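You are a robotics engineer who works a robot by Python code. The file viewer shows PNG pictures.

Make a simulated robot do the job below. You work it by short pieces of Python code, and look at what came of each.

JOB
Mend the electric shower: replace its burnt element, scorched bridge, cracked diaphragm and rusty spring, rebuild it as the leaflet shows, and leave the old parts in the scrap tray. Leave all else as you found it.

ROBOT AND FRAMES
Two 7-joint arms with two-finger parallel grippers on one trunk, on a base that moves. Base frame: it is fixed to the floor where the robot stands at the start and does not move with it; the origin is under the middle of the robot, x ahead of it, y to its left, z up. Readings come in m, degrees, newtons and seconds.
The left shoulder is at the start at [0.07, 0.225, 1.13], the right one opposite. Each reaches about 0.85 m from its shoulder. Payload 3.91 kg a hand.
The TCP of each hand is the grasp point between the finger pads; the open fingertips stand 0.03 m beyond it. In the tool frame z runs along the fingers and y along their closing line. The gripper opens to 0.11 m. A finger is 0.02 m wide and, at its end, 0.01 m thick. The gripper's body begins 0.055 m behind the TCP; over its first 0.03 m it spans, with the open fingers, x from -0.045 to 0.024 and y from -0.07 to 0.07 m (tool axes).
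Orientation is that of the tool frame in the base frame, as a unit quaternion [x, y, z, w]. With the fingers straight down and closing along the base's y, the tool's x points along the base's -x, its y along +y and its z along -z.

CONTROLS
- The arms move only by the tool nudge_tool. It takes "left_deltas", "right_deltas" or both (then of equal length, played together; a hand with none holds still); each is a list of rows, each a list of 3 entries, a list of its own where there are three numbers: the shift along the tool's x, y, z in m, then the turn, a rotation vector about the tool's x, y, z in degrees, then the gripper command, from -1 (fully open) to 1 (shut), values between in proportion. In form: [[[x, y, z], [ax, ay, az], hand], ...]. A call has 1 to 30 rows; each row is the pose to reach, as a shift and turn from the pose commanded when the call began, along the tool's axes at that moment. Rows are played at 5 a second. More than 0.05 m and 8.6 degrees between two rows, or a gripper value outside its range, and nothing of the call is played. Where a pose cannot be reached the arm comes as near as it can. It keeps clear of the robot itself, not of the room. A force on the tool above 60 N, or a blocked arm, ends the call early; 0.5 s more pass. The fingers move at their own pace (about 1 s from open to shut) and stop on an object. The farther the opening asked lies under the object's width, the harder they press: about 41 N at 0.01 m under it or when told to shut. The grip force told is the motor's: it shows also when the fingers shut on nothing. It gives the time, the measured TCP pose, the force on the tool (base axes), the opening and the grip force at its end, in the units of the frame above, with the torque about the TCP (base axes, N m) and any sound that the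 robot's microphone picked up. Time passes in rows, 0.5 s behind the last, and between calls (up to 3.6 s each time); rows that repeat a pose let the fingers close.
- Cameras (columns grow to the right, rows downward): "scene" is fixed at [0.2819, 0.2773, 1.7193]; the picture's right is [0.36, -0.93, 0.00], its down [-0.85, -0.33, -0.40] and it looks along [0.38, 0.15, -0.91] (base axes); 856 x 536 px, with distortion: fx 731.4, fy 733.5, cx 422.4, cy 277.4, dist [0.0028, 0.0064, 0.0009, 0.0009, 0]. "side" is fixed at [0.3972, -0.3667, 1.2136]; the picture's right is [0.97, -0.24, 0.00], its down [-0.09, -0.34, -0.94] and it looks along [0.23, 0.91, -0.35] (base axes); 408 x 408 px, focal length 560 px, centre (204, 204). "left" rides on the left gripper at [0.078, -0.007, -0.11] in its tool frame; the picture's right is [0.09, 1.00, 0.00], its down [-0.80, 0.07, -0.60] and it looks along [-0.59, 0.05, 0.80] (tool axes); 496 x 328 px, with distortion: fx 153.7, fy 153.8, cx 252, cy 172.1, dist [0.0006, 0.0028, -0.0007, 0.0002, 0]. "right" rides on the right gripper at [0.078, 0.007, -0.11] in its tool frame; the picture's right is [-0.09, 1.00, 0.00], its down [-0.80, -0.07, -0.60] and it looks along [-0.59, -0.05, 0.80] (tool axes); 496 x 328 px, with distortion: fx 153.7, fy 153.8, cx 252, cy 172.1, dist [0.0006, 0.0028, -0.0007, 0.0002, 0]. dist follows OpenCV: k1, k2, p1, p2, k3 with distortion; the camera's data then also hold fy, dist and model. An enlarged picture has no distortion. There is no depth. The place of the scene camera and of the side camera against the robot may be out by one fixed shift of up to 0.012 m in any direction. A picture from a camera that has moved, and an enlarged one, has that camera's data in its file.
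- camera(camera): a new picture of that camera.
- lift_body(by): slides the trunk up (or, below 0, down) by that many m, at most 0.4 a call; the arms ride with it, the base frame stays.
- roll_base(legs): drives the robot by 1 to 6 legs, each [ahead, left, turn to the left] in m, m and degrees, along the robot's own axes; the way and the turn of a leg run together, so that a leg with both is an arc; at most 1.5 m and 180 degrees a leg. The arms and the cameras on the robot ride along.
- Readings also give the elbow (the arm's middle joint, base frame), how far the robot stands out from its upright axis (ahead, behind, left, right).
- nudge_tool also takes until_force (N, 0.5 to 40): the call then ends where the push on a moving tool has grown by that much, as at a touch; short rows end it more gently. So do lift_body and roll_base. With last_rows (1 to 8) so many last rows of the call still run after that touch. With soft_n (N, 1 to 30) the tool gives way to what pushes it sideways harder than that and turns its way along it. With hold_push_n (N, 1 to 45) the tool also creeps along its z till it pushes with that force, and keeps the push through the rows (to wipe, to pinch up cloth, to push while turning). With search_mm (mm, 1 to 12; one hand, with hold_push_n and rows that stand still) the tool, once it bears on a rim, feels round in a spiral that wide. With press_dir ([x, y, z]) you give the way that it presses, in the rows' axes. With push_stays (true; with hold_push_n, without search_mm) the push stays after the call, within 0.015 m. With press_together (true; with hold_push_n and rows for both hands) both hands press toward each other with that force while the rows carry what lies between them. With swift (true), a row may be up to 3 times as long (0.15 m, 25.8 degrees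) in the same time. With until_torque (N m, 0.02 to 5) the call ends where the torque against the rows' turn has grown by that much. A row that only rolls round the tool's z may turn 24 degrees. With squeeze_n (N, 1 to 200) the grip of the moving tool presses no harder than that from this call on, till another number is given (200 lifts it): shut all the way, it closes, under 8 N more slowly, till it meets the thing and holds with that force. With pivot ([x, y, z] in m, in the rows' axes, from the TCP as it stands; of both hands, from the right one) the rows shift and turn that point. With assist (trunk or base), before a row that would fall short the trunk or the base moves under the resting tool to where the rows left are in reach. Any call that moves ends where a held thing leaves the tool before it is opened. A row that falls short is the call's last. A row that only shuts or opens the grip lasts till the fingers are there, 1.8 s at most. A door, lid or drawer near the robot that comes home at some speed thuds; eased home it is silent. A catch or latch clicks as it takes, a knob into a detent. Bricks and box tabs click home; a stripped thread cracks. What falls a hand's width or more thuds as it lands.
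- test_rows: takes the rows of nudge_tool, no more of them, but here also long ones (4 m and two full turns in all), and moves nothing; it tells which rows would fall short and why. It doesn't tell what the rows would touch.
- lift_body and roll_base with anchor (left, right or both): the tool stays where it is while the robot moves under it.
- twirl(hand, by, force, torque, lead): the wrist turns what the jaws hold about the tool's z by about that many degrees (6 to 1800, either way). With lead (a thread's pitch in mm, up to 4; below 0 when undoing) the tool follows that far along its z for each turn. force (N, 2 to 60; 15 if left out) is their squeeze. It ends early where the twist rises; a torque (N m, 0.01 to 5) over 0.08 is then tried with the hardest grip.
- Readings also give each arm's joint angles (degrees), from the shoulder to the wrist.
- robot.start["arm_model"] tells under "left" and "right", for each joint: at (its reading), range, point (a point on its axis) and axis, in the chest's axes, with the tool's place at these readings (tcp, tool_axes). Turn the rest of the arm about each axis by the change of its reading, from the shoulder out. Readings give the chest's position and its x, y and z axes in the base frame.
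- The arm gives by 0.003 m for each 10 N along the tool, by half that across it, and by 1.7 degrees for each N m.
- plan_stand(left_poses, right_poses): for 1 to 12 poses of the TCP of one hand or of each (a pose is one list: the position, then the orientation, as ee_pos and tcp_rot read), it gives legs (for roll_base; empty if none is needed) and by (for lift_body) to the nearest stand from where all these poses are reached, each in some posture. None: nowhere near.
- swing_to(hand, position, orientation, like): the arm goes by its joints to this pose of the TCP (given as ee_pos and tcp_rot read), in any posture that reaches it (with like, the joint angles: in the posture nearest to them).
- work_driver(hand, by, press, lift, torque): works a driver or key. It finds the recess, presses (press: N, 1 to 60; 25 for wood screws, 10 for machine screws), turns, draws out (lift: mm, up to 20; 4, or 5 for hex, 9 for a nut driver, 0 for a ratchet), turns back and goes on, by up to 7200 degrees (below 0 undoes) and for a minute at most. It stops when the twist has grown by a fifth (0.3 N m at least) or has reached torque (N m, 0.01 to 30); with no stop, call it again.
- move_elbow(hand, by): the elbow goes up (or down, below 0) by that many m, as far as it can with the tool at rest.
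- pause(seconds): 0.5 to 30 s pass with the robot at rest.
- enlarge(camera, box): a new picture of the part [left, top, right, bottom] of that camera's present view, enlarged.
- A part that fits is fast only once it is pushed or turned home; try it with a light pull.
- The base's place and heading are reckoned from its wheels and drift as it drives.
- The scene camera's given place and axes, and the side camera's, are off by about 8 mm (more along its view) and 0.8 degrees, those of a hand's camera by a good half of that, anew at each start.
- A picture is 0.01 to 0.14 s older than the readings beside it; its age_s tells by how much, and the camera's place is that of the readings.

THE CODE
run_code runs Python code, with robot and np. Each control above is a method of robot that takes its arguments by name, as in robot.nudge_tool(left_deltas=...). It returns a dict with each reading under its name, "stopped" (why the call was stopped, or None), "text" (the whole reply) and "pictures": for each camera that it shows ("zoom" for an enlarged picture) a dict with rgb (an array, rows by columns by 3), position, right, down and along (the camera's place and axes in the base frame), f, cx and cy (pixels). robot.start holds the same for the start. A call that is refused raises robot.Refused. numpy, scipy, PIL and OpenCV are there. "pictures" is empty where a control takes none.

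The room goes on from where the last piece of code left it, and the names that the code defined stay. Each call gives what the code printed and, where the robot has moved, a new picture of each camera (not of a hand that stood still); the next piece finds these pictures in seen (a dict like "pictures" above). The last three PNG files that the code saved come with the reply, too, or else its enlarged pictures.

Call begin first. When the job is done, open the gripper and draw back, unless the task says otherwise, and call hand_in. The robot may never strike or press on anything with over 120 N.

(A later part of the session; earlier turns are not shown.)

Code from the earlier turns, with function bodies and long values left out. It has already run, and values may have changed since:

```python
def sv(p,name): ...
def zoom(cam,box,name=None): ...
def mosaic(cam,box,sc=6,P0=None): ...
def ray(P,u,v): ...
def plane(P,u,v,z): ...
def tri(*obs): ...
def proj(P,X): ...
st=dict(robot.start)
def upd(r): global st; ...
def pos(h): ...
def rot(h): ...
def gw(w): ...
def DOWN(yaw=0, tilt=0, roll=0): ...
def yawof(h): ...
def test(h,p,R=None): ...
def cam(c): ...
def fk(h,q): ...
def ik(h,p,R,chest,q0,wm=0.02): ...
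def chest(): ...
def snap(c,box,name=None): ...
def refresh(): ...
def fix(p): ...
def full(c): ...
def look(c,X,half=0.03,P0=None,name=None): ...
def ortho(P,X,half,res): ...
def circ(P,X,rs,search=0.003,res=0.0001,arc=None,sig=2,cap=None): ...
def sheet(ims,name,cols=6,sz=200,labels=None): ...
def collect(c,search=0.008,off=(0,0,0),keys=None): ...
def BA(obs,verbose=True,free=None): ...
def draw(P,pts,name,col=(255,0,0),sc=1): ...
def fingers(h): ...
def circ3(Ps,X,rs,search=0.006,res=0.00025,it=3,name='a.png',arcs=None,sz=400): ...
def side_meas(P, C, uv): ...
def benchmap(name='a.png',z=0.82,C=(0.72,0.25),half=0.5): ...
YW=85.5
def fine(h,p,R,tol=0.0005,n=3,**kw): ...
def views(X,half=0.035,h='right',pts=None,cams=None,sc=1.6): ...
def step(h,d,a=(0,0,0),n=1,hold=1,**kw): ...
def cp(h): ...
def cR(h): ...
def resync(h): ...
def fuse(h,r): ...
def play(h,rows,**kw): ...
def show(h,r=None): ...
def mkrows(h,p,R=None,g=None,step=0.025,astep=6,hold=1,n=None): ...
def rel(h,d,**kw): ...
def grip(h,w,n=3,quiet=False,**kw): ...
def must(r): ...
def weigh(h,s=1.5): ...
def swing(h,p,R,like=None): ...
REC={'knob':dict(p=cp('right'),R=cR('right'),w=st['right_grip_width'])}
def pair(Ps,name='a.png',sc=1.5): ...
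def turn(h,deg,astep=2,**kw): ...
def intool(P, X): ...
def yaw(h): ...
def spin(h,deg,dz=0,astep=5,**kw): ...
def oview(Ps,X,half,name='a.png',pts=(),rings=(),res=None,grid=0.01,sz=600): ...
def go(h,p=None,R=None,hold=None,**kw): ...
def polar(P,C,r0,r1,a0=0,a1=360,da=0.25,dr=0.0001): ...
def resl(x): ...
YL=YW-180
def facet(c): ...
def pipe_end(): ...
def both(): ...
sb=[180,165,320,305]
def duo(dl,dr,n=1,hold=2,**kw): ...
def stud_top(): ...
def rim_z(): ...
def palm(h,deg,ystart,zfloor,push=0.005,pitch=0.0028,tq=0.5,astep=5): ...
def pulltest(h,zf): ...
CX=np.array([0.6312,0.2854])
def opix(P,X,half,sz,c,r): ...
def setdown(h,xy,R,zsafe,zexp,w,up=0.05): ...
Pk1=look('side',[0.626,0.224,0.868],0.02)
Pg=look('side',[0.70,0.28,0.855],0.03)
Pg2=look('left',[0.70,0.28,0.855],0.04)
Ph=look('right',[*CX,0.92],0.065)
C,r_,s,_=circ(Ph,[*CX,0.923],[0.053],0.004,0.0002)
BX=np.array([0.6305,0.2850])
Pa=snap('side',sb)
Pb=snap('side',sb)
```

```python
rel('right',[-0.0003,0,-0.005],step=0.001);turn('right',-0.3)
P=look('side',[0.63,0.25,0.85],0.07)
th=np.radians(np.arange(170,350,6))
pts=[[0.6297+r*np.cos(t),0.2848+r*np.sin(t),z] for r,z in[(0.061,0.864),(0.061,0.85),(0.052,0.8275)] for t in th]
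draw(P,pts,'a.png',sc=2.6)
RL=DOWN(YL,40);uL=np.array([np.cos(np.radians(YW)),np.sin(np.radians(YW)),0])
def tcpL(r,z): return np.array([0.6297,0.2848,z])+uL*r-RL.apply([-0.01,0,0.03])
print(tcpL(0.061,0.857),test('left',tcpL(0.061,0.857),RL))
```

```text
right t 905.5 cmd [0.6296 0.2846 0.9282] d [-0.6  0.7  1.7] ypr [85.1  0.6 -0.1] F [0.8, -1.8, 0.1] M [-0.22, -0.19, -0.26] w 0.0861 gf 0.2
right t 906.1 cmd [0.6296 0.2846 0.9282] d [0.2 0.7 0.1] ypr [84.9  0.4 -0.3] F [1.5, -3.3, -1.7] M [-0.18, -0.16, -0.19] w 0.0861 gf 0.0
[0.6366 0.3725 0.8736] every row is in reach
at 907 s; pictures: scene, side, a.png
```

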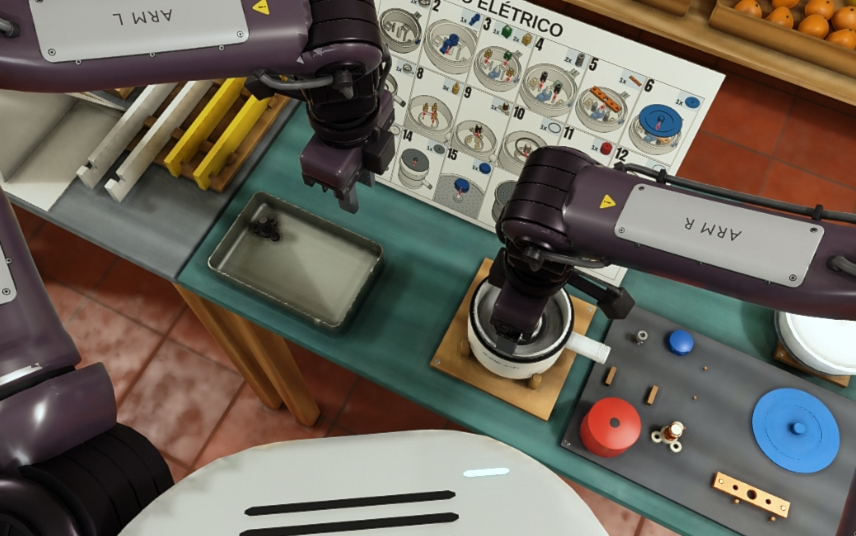

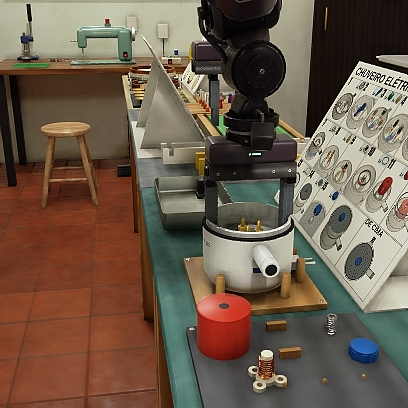

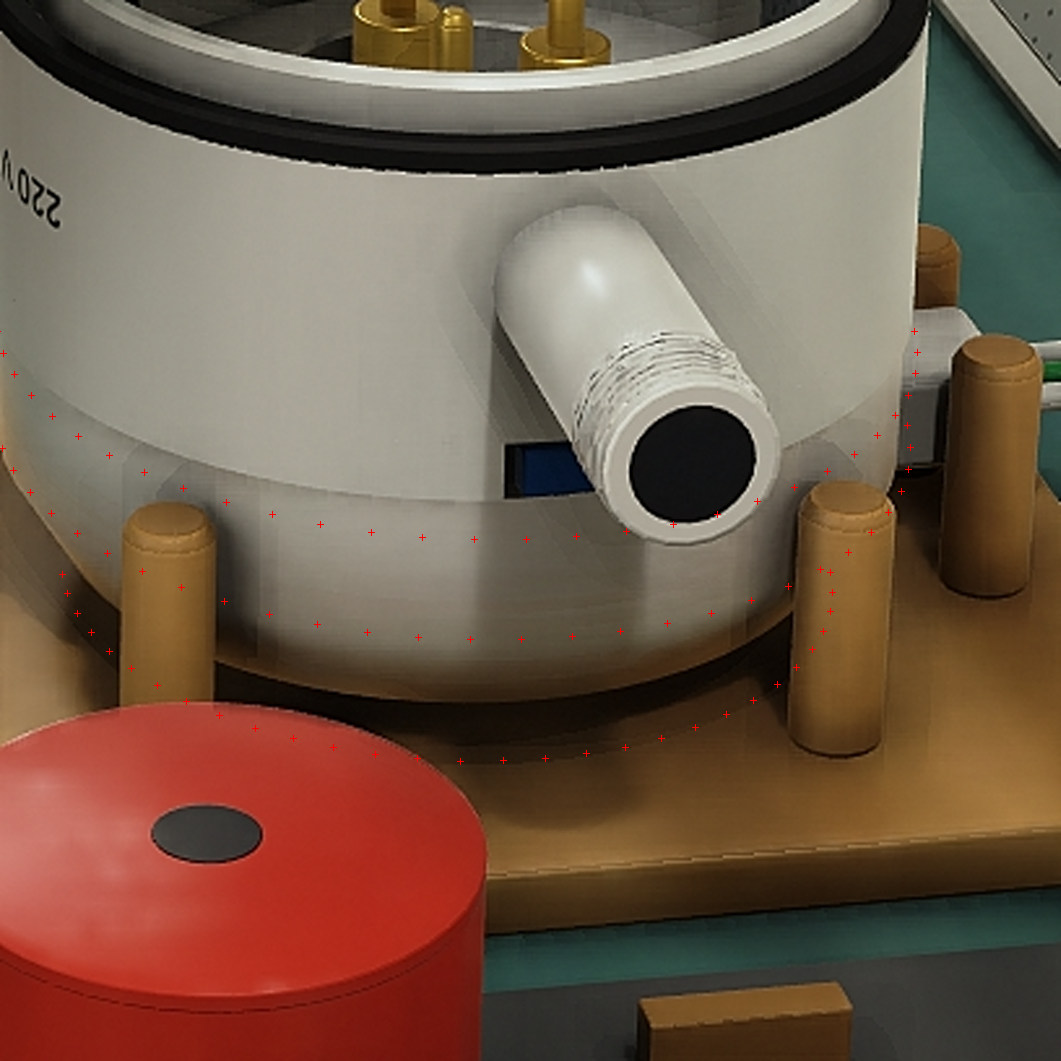

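```python
grip('right',0.076);go('right',[0.6298,0.2845,0.9285],DOWN(YW))
must(go('left',tcpL(0.10,0.861)+[0,0.02,0.10],RL,w=0.0,quiet=True))
must(go('left',tcpL(0.085,0.861),RL,step=0.008,until_force=4))
print(st['left_joint angles'])
must(go('left',tcpL(0.068,0.861),RL,step=0.003,until_force=3))
views([0.635,0.345,0.861],0.03,cams=['left','scene'],pts=[[0.6345,0.3447,z] for z in(0.861,0.869)])
```

```text
right t 910.3 cmd [0.6294 0.2848 0.9283] d [-0.8  0.6  0.2] ypr [85.4 -0.1  0.1] F [0.5, -0.3, 0.0] M [-0.03, -0.01, -0.02] w 0.0761 gf 0.2
right t 910.8 cmd [0.6298 0.2845 0.9285] d [-1.1  0.7 -0.1] ypr [85.4  0.   0.2] F [0.3, -0.5, 0.6] M [0.01, 0.0, 0.0] w 0.0761 gf 0.0
left t 919.0 cmd [0.6382 0.3965 0.8778] d [-0.5  0.1  0.5] ypr [-94.7 -39.8   0.3] F [0.2, 0.2, 0.5] M [0.0, -0.02, 0.0] w 0.0 gf 28.8
[90.2, 51.3, -121.8, 100.0, -30.7, 23.6, 46.6]
left t 920.6 cmd [0.6372 0.3791 0.878 ] d [ 0.1 -1.1  1.4] ypr [-94.7 -39.8   0.3] F [-0.2, 0.3, 0.5] M [-0.02, -0.01, -0.04] w 0.0 gf 28.6
at 921 s; pictures: scene, right, left, side, v.png
```

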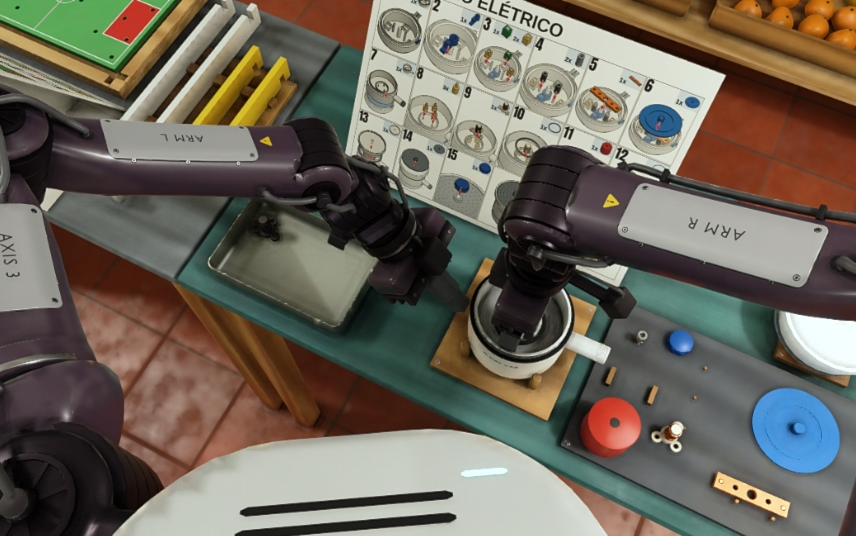

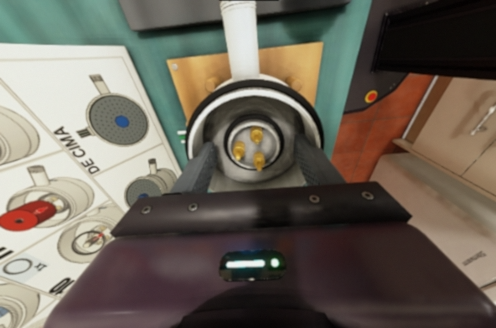

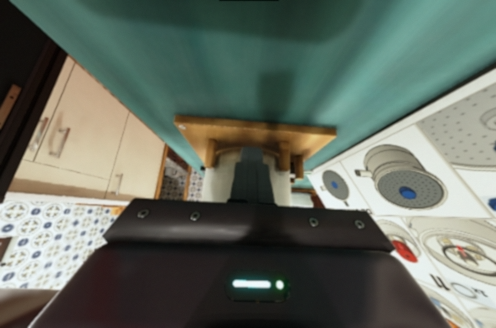

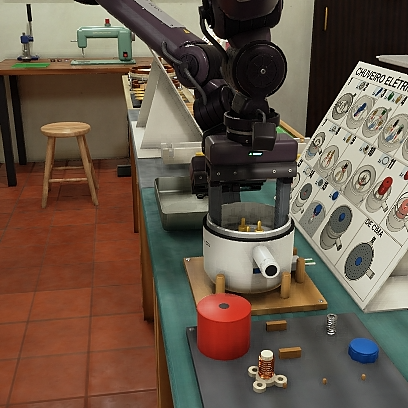

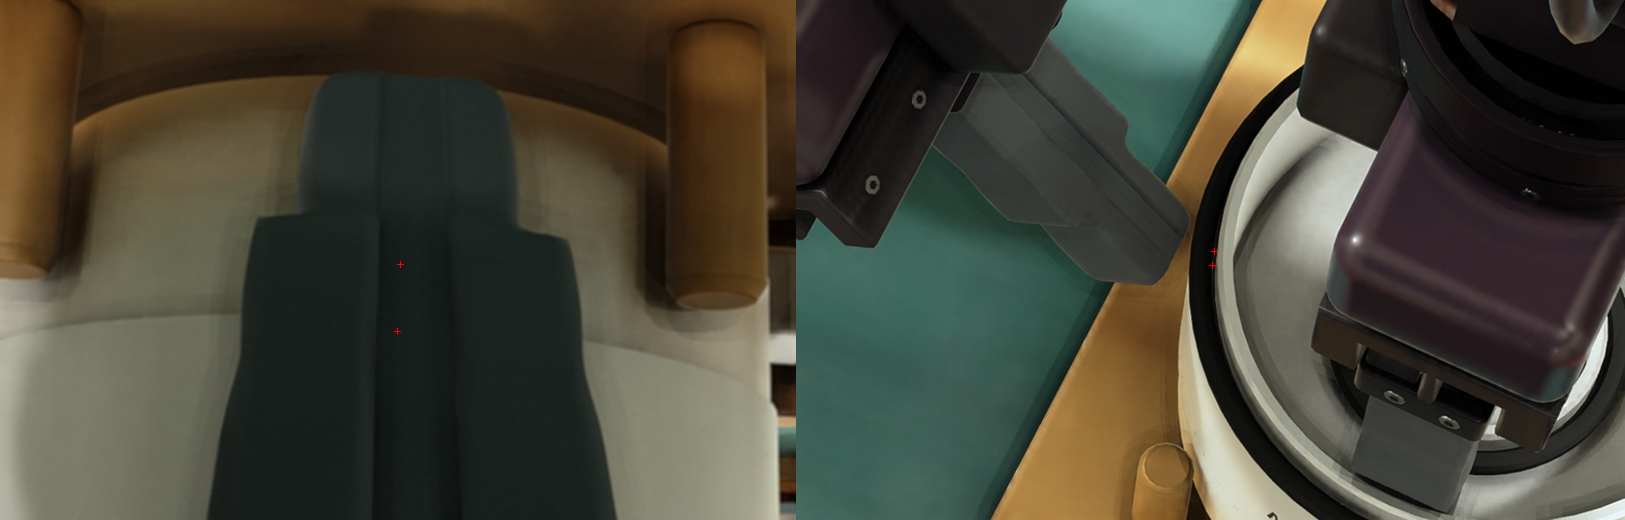

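```python
r=go('left',tcpL(0.052,0.861),RL,step=0.001,until_force=3)
for k in range(10):
    r=rel('left',-uL*0.0012+[0,0,-0.0003],step=0.002,hold=2,quiet=True);print(r['left_force'],r['left_moment'],((pos('left')-cp('left'))*1e3).round(1))
    if r['left_force'][1]>21: break
Ph=look('right',[*CX,0.92],0.065);C,r_,s,_=circ(Ph,[*CX,0.923],[0.053],0.004,0.0002,arc=(190,340));print(C,s)
go('right',[0.6300,0.2838,0.9285],DOWN(YW))
grip('right',0.096);both()
views([0.635,0.345,0.861],0.05,cams=['left','side'],pts=[[0.6345,0.3447,z] for z in(0.861,0.869)])
```

```text
left t 923.6 cmd [0.6366 0.3719 0.8778] d [-0.3  0.   0.1] ypr [-94.3 -39.9  -0.5] F [0.6, 2.3, -1.1] M [0.05, -0.02, 0.0] w 0.0 gf 29.1
   > stopped in row 12 (left hand): the force on the tool changed by as much as was asked; the commanded pose now lies on the row's line, as far along as the tool got
[-1.1, 3.6, 0.8] [0.07, -0.03, -0.02] [-0.5  1.2  0.5]
[0.8, 5.4, -0.1] [0.07, -0.02, 0.0] [ 0.8  1.4 -1. ]
[1.5, 9.1, 0.1] [0.14, -0.03, 0.03] [ 0.4  2.5 -1. ]
[0.5, 11.4, -0.1] [0.17, -0.04, 0.01] [ 0.5  5.  -1.6]
[1.2, 12.3, 0.7] [0.17, -0.03, 0.0] [ 0.8  6.1 -1.8]
[1.1, 15.4, 0.6] [0.26, -0.03, 0.01] [ 0.8  7.3 -1.5]
[0.3, 16.5, 0.6] [0.3, -0.01, -0.03] [ 1.1  8.4 -1.2]
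[2.7, 19.2, -0.5] [0.36, -0.02, -0.04] [1.5 9.  0.4]
[2.4, 21.4, 0.0] [0.36, -0.05, 0.0] [ 2.1 10.   0.4]
[0.629 0.284 0.923] 1.2530724442704517
right t 931.1 cmd [0.6298 0.2837 0.9287] d [-0.8 -0.4  0.6] ypr [85.4  0.   0.2] F [-0.5, 0.3, -0.8] M [-0.01, -0.01, 0.01] w 0.0761 gf 0.1
right t 936.6 cmd [0.63   0.2837 0.9288] d [1.  0.2 0.4] ypr [85.4  0.2  0.1] F [2.2, -0.4, 0.6] M [0.01, -0.08, 0.07] w 0.0862 gf 0.2
  L [2.1 9.9 0.3] [1.6, 21.9, -0.2] [0.4, -0.02, 0.01] 0.0  R [1.  0.2 0.4] [2.2, -0.4, 0.6] [0.01, -0.08, 0.07]
at 937 s; pictures: scene, right, left, side, v.png
```

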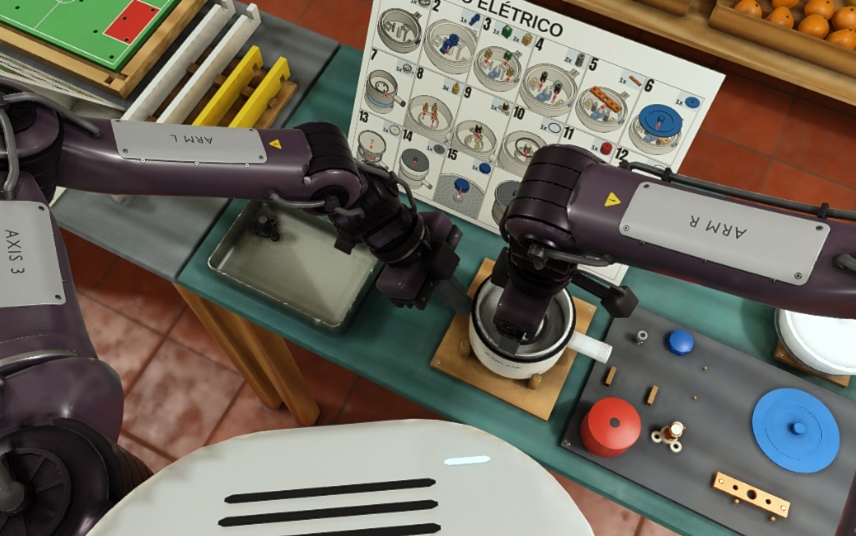

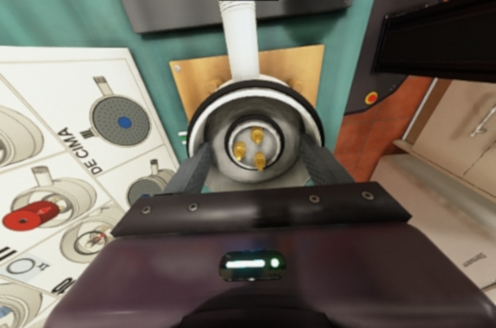

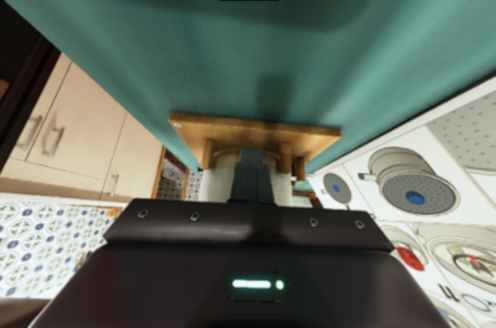

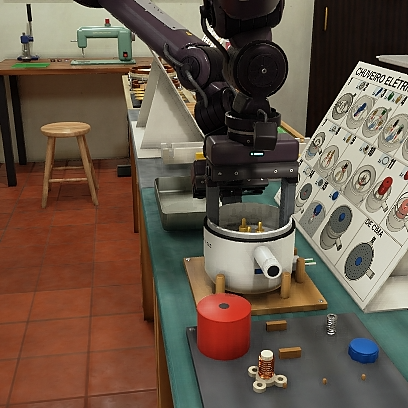

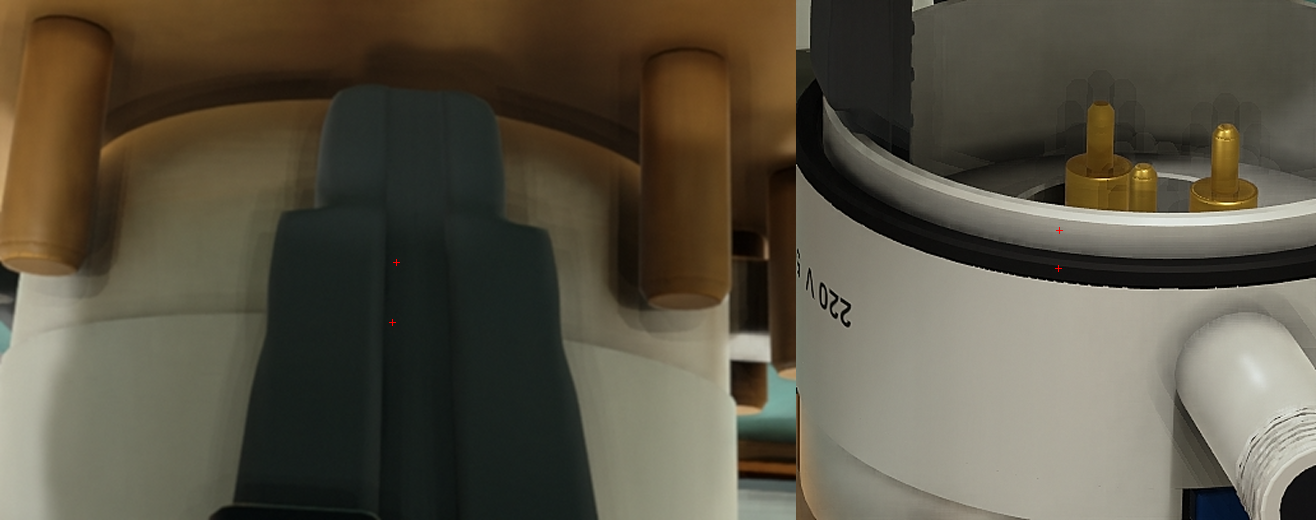

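```python
Pa=snap('side',sb);peak=0
for k in range(12):
    r=duo([0,0,-0.0006],[0,0,0.0013]);both()
    f=-r['right_force'][2];peak=max(peak,f)
    if r['stopped'] or f>28 or f<peak-4: break
Pb=snap('side',sb);pair([Pa,Pb]);print(cp('left'),cp('right'))
views([0.635,0.345,0.861],0.05,cams=['left'],pts=[[0.6345,0.3447,z] for z in(0.861,0.869)])
```

```text
L [2.1 8.5 0.2] [1.9, 20.6, 0.5] [0.35, -0.02, -0.05] 0.0  R [ 1.   0.2 -0.9] [2.8, -1.9, -1.0] [-0.02, -0.07, 0.15]
  L [2.6 8.4 0.3] [2.7, 20.9, 0.5] [0.36, -0.06, -0.05] 0.0  R [ 1.   0.3 -2.2] [1.8, -1.8, -5.5] [-0.01, -0.13, 0.17]
  L [ 4.5  9.5 -0.9] [5.2, 20.6, 1.4] [0.3, -0.1, 0.02] 0.0  R [ 0.9  0.4 -3.5] [2.9, -3.6, -10.5] [-0.06, -0.18, 0.2]
  L [ 4.3  9.5 -0.8] [5.0, 20.2, 1.2] [0.31, -0.06, 0.03] 0.0  R [ 0.8  0.5 -4.6] [1.7, -3.0, -10.7] [-0.07, -0.21, 0.17]
  L [ 2.3  8.  -0.8] [4.7, 19.6, 0.6] [0.29, -0.08, 0.09] 0.0  R [-0.7 -0.   1.2] [-0.3, 0.1, -1.5] [0.05, -0.01, -0.01]
   >> heard: pop
[0.6357 0.3611 0.8721] [0.63   0.2837 0.9353]
at 944 s; pictures: scene, right, left, side, a.png, v.png
```

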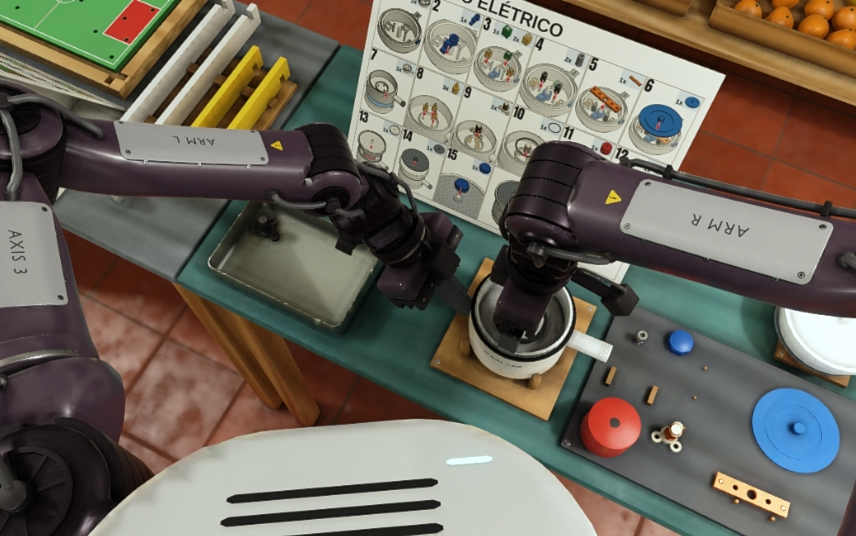

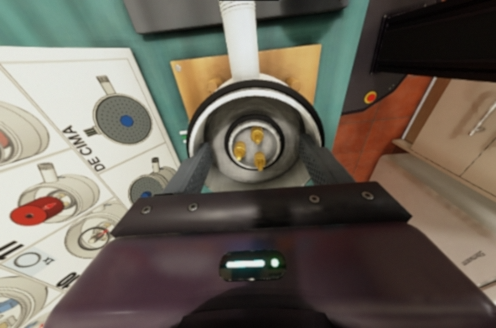

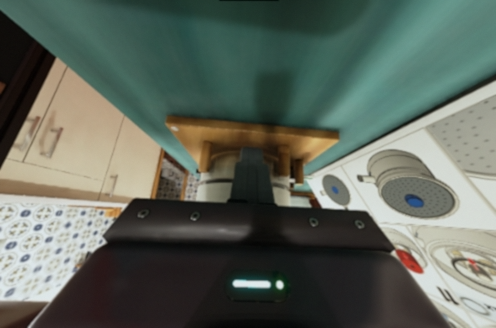

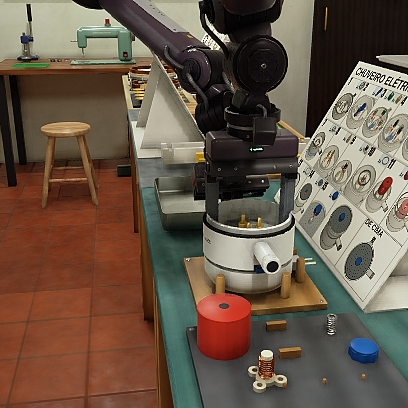

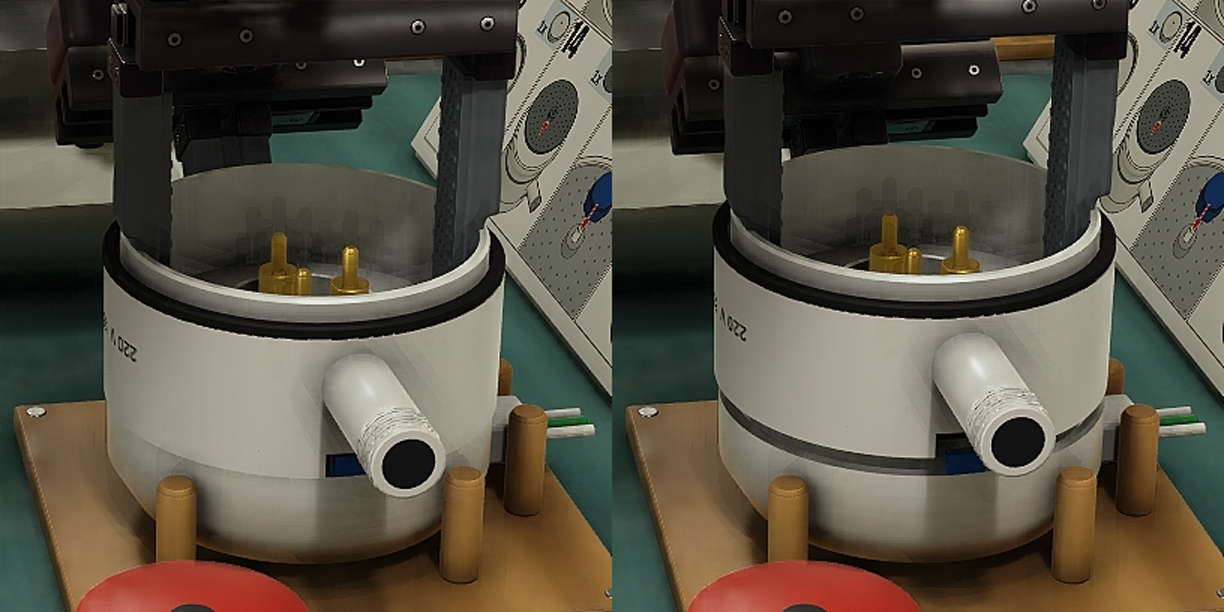

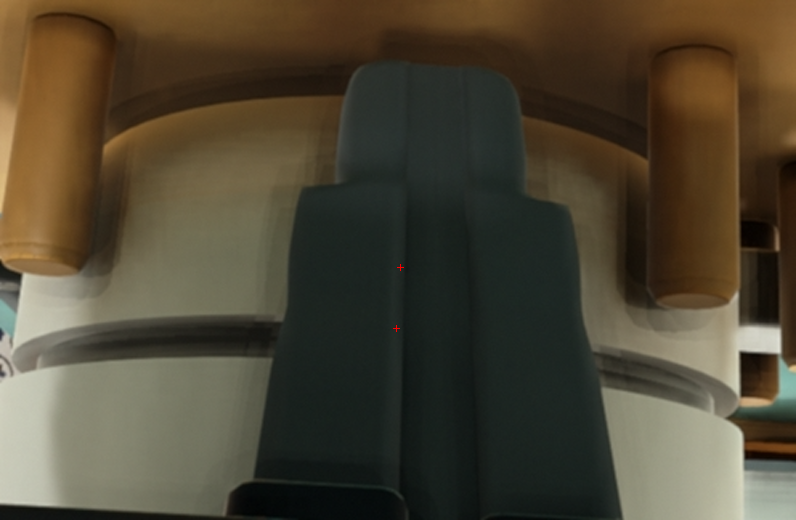

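```python
REC['body'].update(seat=np.array([0.6300,0.2837,0.9288]))
rel('left',uL*0.014+[0,0,0.003],step=0.002);resync('left')
must(go('left',tcpL(0.10,0.865),RL,step=0.01,quiet=True));must(go('left',tcpL(0.10,0.865)+[0,0.06,0.12],DOWN(YL),quiet=True))
must(rel('right',[0,0,0.01],step=0.001,until_force=5));weigh('right',1)
must(rel('right',[0,0,0.06],step=0.005,until_force=5))
A=np.array([0.797,0.075]);print(test('right',[*A,0.875],DOWN(YW+45)))
P=look('side',[*CX,0.91],0.09);pair([P],sc=2.2)
```

```text
left t 947.8 cmd [0.6368 0.3752 0.8748] d [-0.1  0.5 -1. ] ypr [-94.  -40.1  -0.3] F [-0.4, 0.3, -1.0] M [0.01, 0.03, -0.01] w 0.0 gf 28.6
right t 954.0 cmd [0.6299 0.2837 0.9452] d [-0.5 -0.4 -0.3] ypr [85.2  0.1  0.2] F [-0.2, 0.3, -1.2] M [0.03, -0.03, 0.0] w 0.0862 gf 0.0
right t 955.0 cmd [0.6299 0.2837 0.9452] d [-0.9 -2.2  0.6] ypr [85.2  0.1  0.2] F [-0.1, -0.3, -2.2] M [-0.02, -0.04, -0.02] w 0.0862 gf 0.0
right t 958.3 cmd [0.63   0.2833 1.0052] d [ 0.2 -1.2  0.2] ypr [85.2  0.1  0.2] F [0.0, 0.4, -1.4] M [0.0, -0.02, 0.0] w 0.0862 gf 0.0
every row is in reach
at 959 s; pictures: scene, right, left, side, a.png
```

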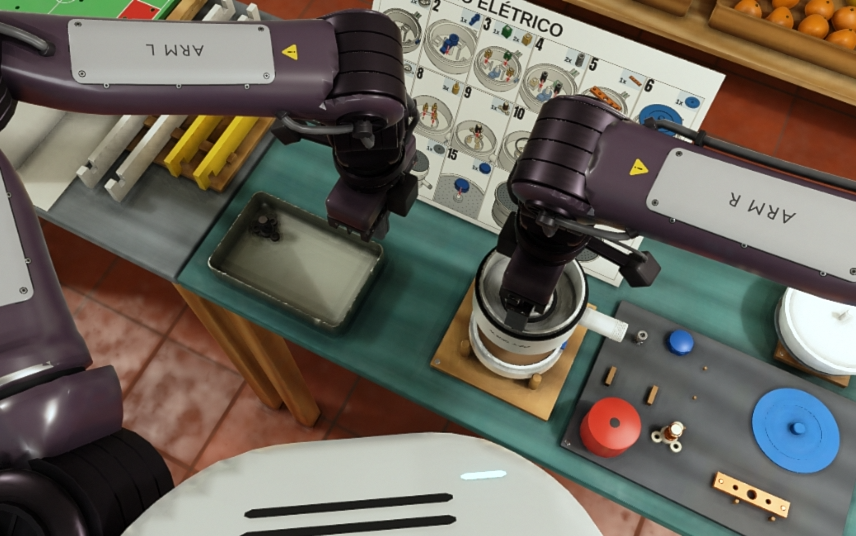

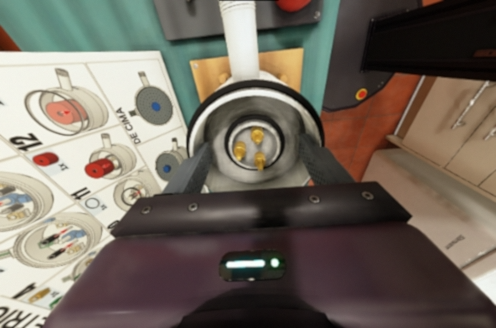

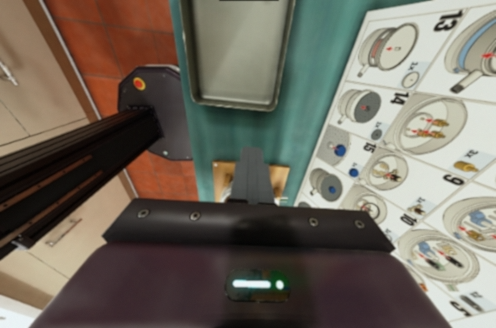

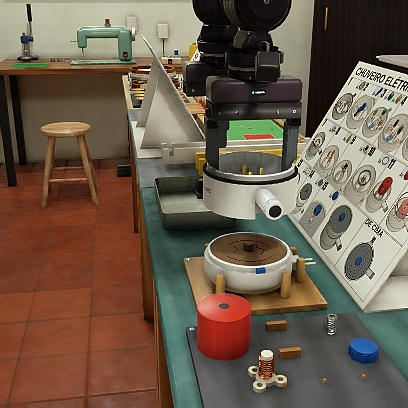

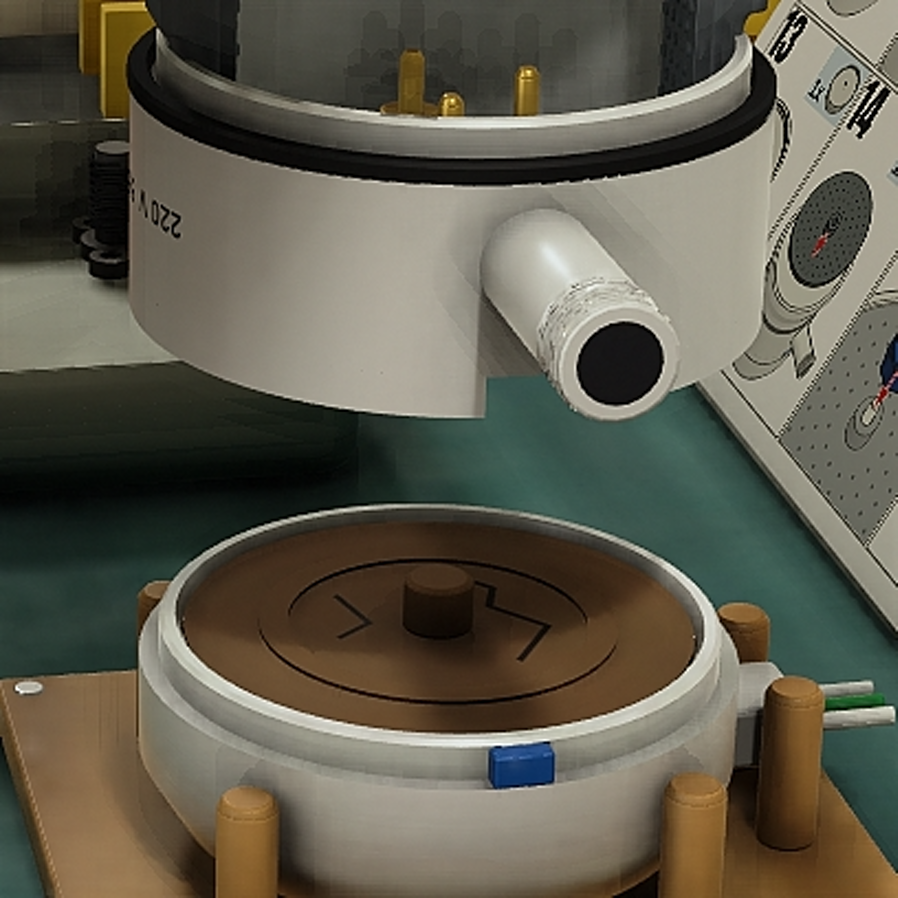

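```python
HB0=fix(snap('right',[170,70,340,182]))
must(go('right',[0.65,0.08,1.0],DOWN(YW+20),step=0.012,quiet=True))
must(go('right',[*A,0.99],DOWN(YW+45),step=0.012,quiet=True))
must(go('right',[*A,0.92],DOWN(YW+45),step=0.008,until_force=4))
views([*A,0.86],0.11,cams=['right','scene'])
```

```text
right t 972.1 cmd [0.7969 0.0746 0.9198] d [-0.4 -1.1 -0.7] ypr [130.3  -0.3  -0. ] F [0.7, 0.6, -1.6] M [-0.02, 0.0, 0.03] w 0.0862 gf 0.1
at 973 s; pictures: scene, right, side, v.png
```

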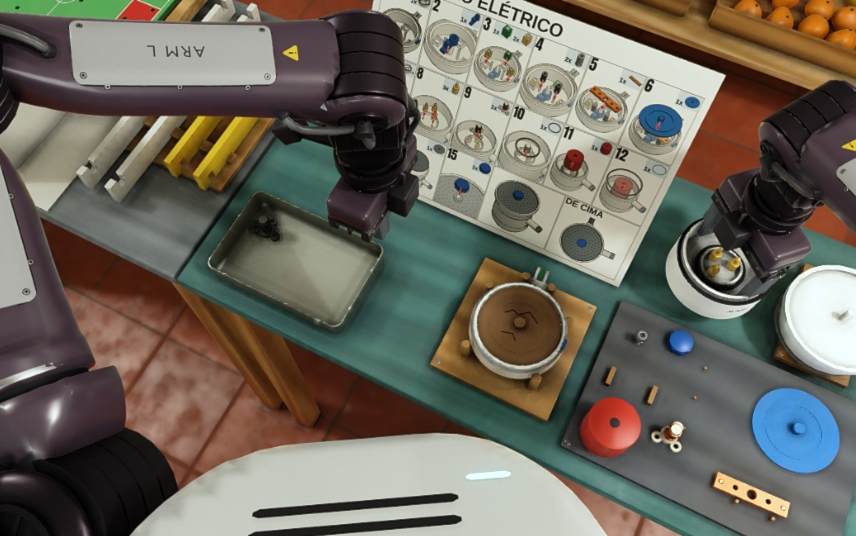

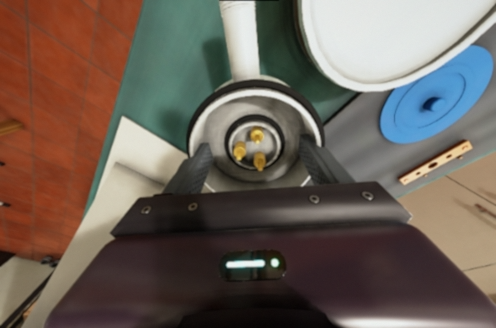

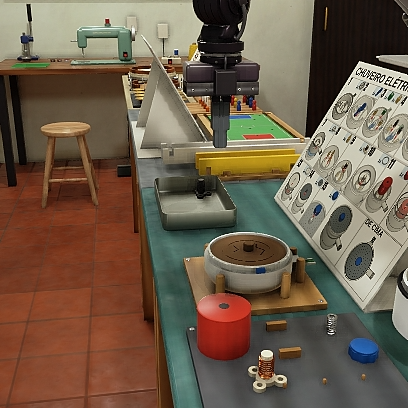

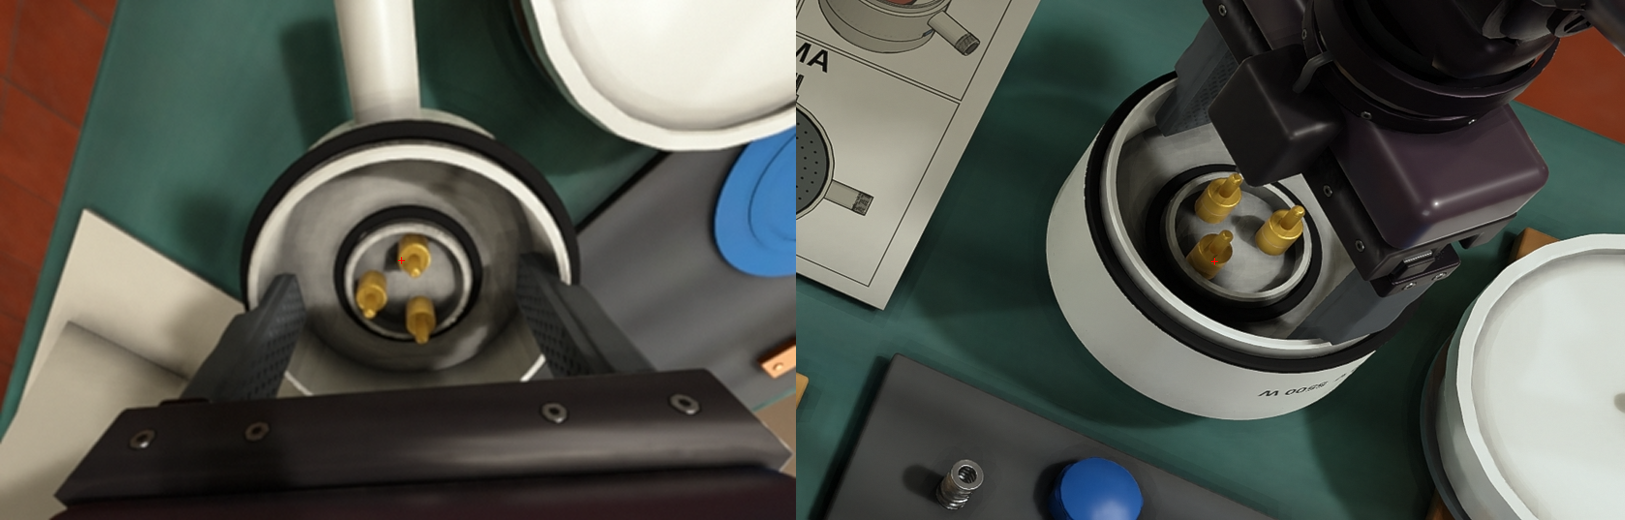

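```python
must(go('right',[*A,0.888],step=0.005,until_force=4))
r=go('right',[*A,0.868],step=0.001,until_force=3);assert r['stopped']
rel('right',[0,0,-0.0006]);weigh('right',1)
REC['body'].update(park=cp('right'),parkR=cR('right'))
grip('right',0.07);must(rel('right',[0,0,0.06],step=0.006,until_force=4));must(rel('right',[0,0,0.05],quiet=True))
must(go('right',[0.66,0.0,1.02],DOWN(YW),quiet=True))
Pc=look('scene',[*CX,0.875],0.07);Ps=look('side',[*CX,0.875],0.06)
must(go('left',[0.63,0.26,0.99],DOWN(YL),w=0.03,quiet=True))
Ph=look('left',[*CX,0.875],0.065)
Xd=circ3([Ph,Pc,Ps],[0.630,0.284,0.885],[0.006,0.0063,0.0066,0.007],search=0.005,res=0.0001,name='b.png',sz=300)
Xcap=circ3([Ph,Pc],[0.630,0.284,0.876],np.arange(0.0525,0.057,0.0005),name='a.png',sz=650)
```

```text
right t 976.5 cmd [0.797 0.075 0.888] d [-0.2 -0.6  0.3] ypr [130.3  -0.3  -0. ] F [0.6, 0.2, -2.5] M [-0.01, 0.03, 0.01] w 0.0862 gf 0.2
right t 979.5 cmd [0.797  0.075  0.8792] d [ 0.8 -0.5  0. ] ypr [130.3   0.1  -0. ] F [0.2, -0.3, 0.1] M [-0.01, -0.11, 0.01] w 0.0862 gf 0.1
   > stopped in row 12 (right hand): the force on the tool changed by as much as was asked; the commanded pose now lies on the row's line, as far along as the tool got
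right t 980.2 cmd [0.7972 0.0748 0.8787] d [ 0.4 -0.5  0.5] ypr [130.3   0.1  -0. ] F [-0.8, 0.2, 0.5] M [-0.08, -0.19, 0.04] w 0.0862 gf 0.0
right t 981.3 cmd [0.7972 0.0748 0.8787] d [ 0.2 -0.5  0.5] ypr [130.3   0.1  -0. ] F [-0.6, 1.3, 2.1] M [-0.1, -0.19, 0.05] w 0.0862 gf 0.0
right t 983.5 cmd [0.7971 0.0751 0.8788] d [-0.4  1.1  0.3] ypr [130.4   0.1  -0.3] F [0.8, -0.3, -0.1] M [0.01, -0.05, 0.0] w 0.0699 gf 0.1
right t 986.7 cmd [0.797  0.0753 0.9385] d [-0.3  0.7 -1.2] ypr [130.4   0.1  -0.2] F [-0.2, -0.4, 0.6] M [0.03, -0.03, -0.03] w 0.0699 gf 0.1
[0.6301 0.2859 0.8824] [0.9 1.1 0.2] [(np.float64(0.007), np.float64(0.54)), (np.float64(0.007), np.float64(0.77)), (np.float64(0.007), np.float64(0.43))]
[0.6305 0.285  0.8725] [0.5 0.5] [(np.float64(0.0535), np.float64(1.17)), (np.float64(0.0525), np.float64(1.44))]
at 994 s; pictures: scene, right, left, side, b.png, a.png
```

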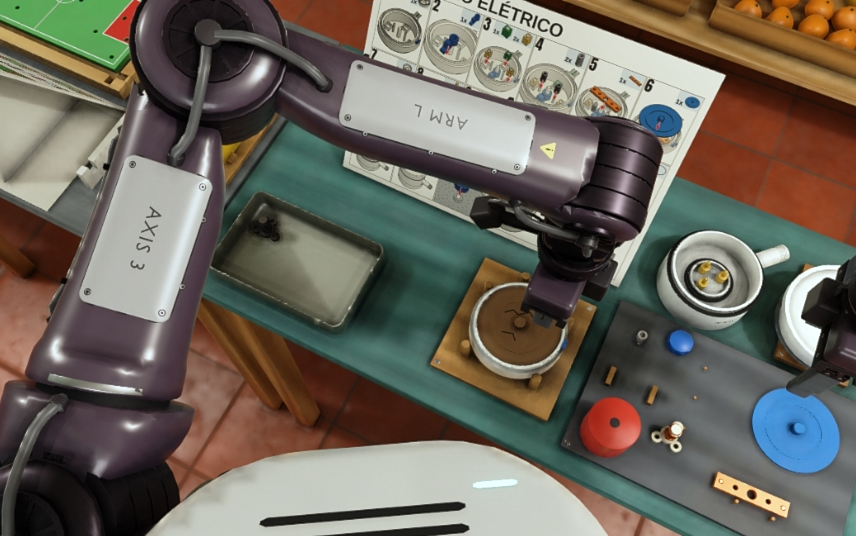

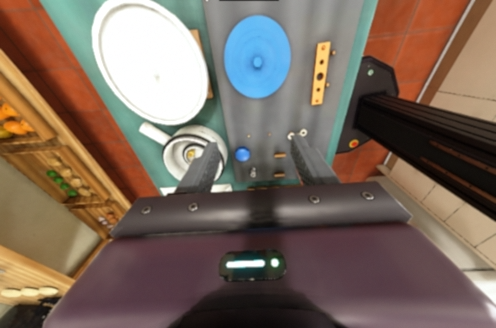

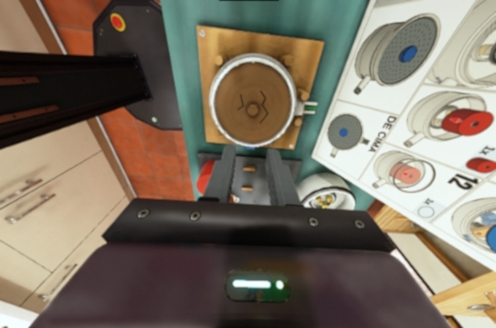

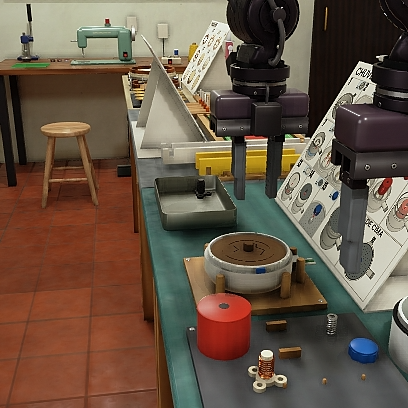

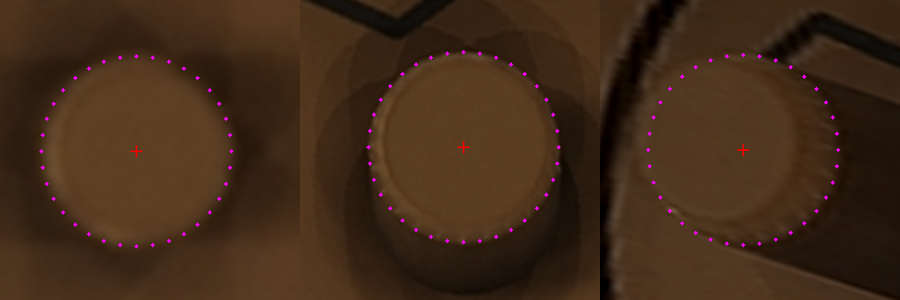

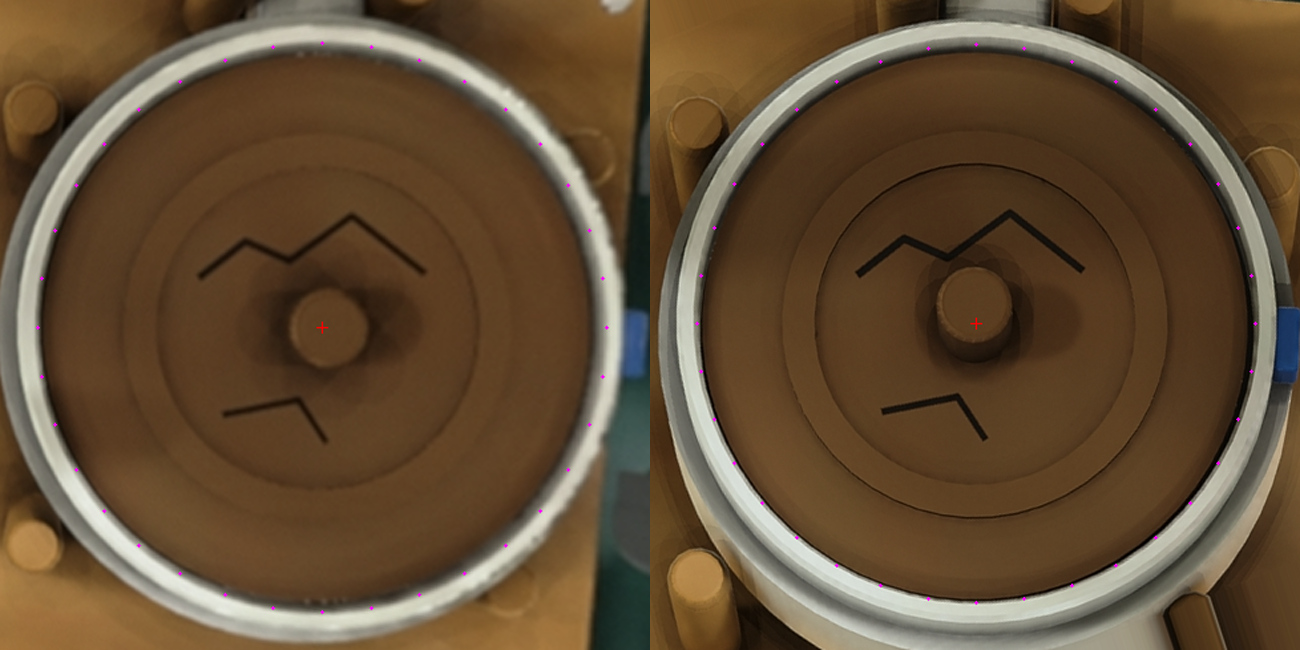

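```python
DI0=dict(Ph=Ph,Pc=Pc,Ps=Ps)
CX=np.array([0.6303,0.2850])
must(go('left',[*CX,0.935],DOWN(YL),w=0.03,step=0.01))
must(go('left',[*CX,0.9055],DOWN(YL),step=0.003,until_force=3))
views([*CX,0.878],0.025,h='left')
grip('left',0.0,squeeze_n=25);weigh('left',1)
REC['diaL']=dict(p=cp('left'),w=st['left_grip_width'])
Pa=look('side',[*CX,0.87],0.07)
rel('left',[0,0,0.004],step=0.001,until_force=7);F=weigh('left',1)
Pb=look('side',[*CX,0.87],0.07);pair([Pa,Pb])
```

```text
left t 996.1 cmd [0.6303 0.2849 0.935 ] d [-0.1 -0.3 -0.2] ypr [-94.5   0.2  -0. ] F [0.0, 0.0, -0.9] M [0.0, 0.05, 0.02] w 0.0302 gf 0.1
left t 998.9 cmd [0.6303 0.285  0.9058] d [-0.6 -1.2 -0. ] ypr [-94.5   0.2  -0. ] F [0.1, 0.8, 0.2] M [0.0, 0.0, 0.01] w 0.0302 gf 0.0
   > stopped in row 11 (left hand): the force on the tool changed by as much as was asked; the commanded pose now lies on the row's line, as far along as the tool got
Traceback (most recent call last):
  File "code77", line 4, in <module>
    must(go('left',[*CX,0.9055],DOWN(YL),step=0.003,until_force=3))
    ~~~~^^^^^^^^^^^^^^^^^^^^^^^^^^^^^^^^^^^^^^^^^^^^^^^^^^^^^^^^^^^
  File "code21", line 54, in must
    if r['stopped'] or 'out of reach' in r['text']: raise RuntimeError('move ended early')
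                                                    ^^^^^^^^^^^^^^^^^^^^^^^^^^^^^^^^^^^^^^
RuntimeError: move ended early
at 999 s; pictures: scene, left, side
```

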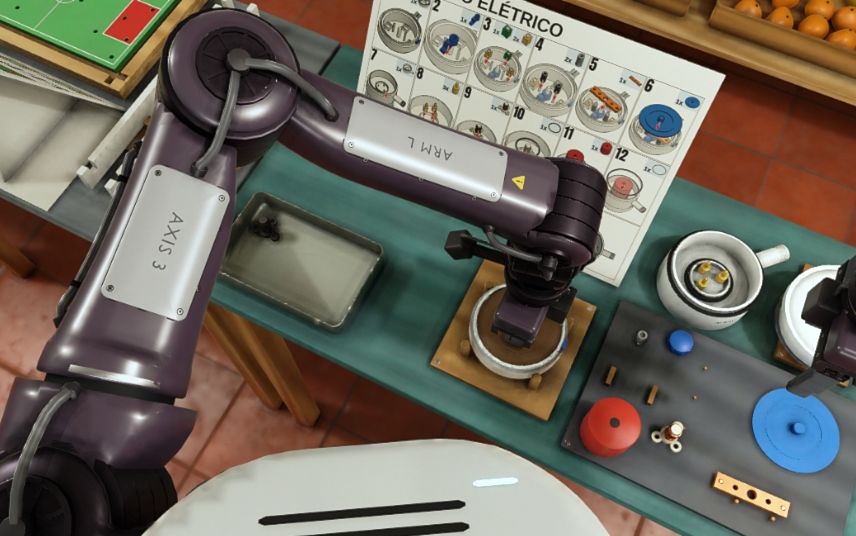

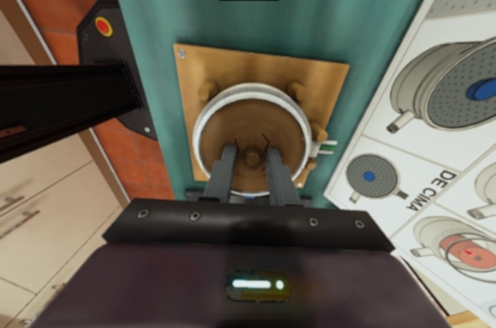

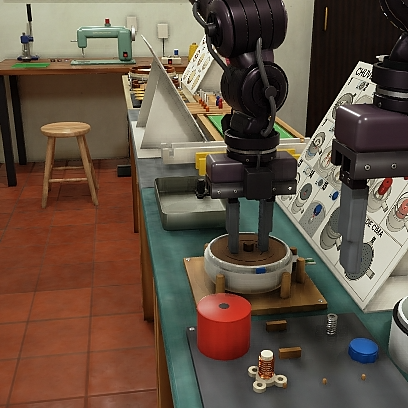

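```python
rel('left',[0,0,0.0007],quiet=True)
views([*CX,0.878],0.025,h='left')
grip('left',0.0,squeeze_n=25);weigh('left',1)
REC['diaL']=dict(p=cp('left'),w=st['left_grip_width'])
Pa=look('side',[*CX,0.87],0.07)
rel('left',[0,0,0.004],step=0.001,until_force=7);F=weigh('left',1)
Pb=look('side',[*CX,0.87],0.07);pair([Pa,Pb])
```

```text
left t 1001.1 cmd [0.63   0.2847 0.9065] d [-0.6 -0.2  0.2] ypr [-94.5  -0.1  -0.1] F [0.4, -0.3, -0.2] M [0.04, -0.01, -0.01] w 0.0126 gf 23.6
left t 1002.1 cmd [0.63   0.2847 0.9065] d [-0.5 -0.3  0.2] ypr [-94.5  -0.1  -0.1] F [0.3, 0.1, -0.6] M [-0.01, -0.01, 0.0] w 0.0126 gf 23.9
left t 1003.3 cmd [0.6301 0.2844 0.9103] d [ 0.4 -1.3 -1. ] ypr [-94.5  -0.1  -0.1] F [0.2, -0.7, -0.8] M [0.0, 0.03, 0.01] w 0.0126 gf 23.8
left t 1004.3 cmd [0.6301 0.2844 0.9103] d [ 0.4 -1.3 -1.1] ypr [-94.5  -0.1  -0.1] F [1.1, 0.2, -0.3] M [0.01, -0.05, -0.01] w 0.0126 gf 23.4
at 1004 s; pictures: scene, left, side, v.png, a.png
```

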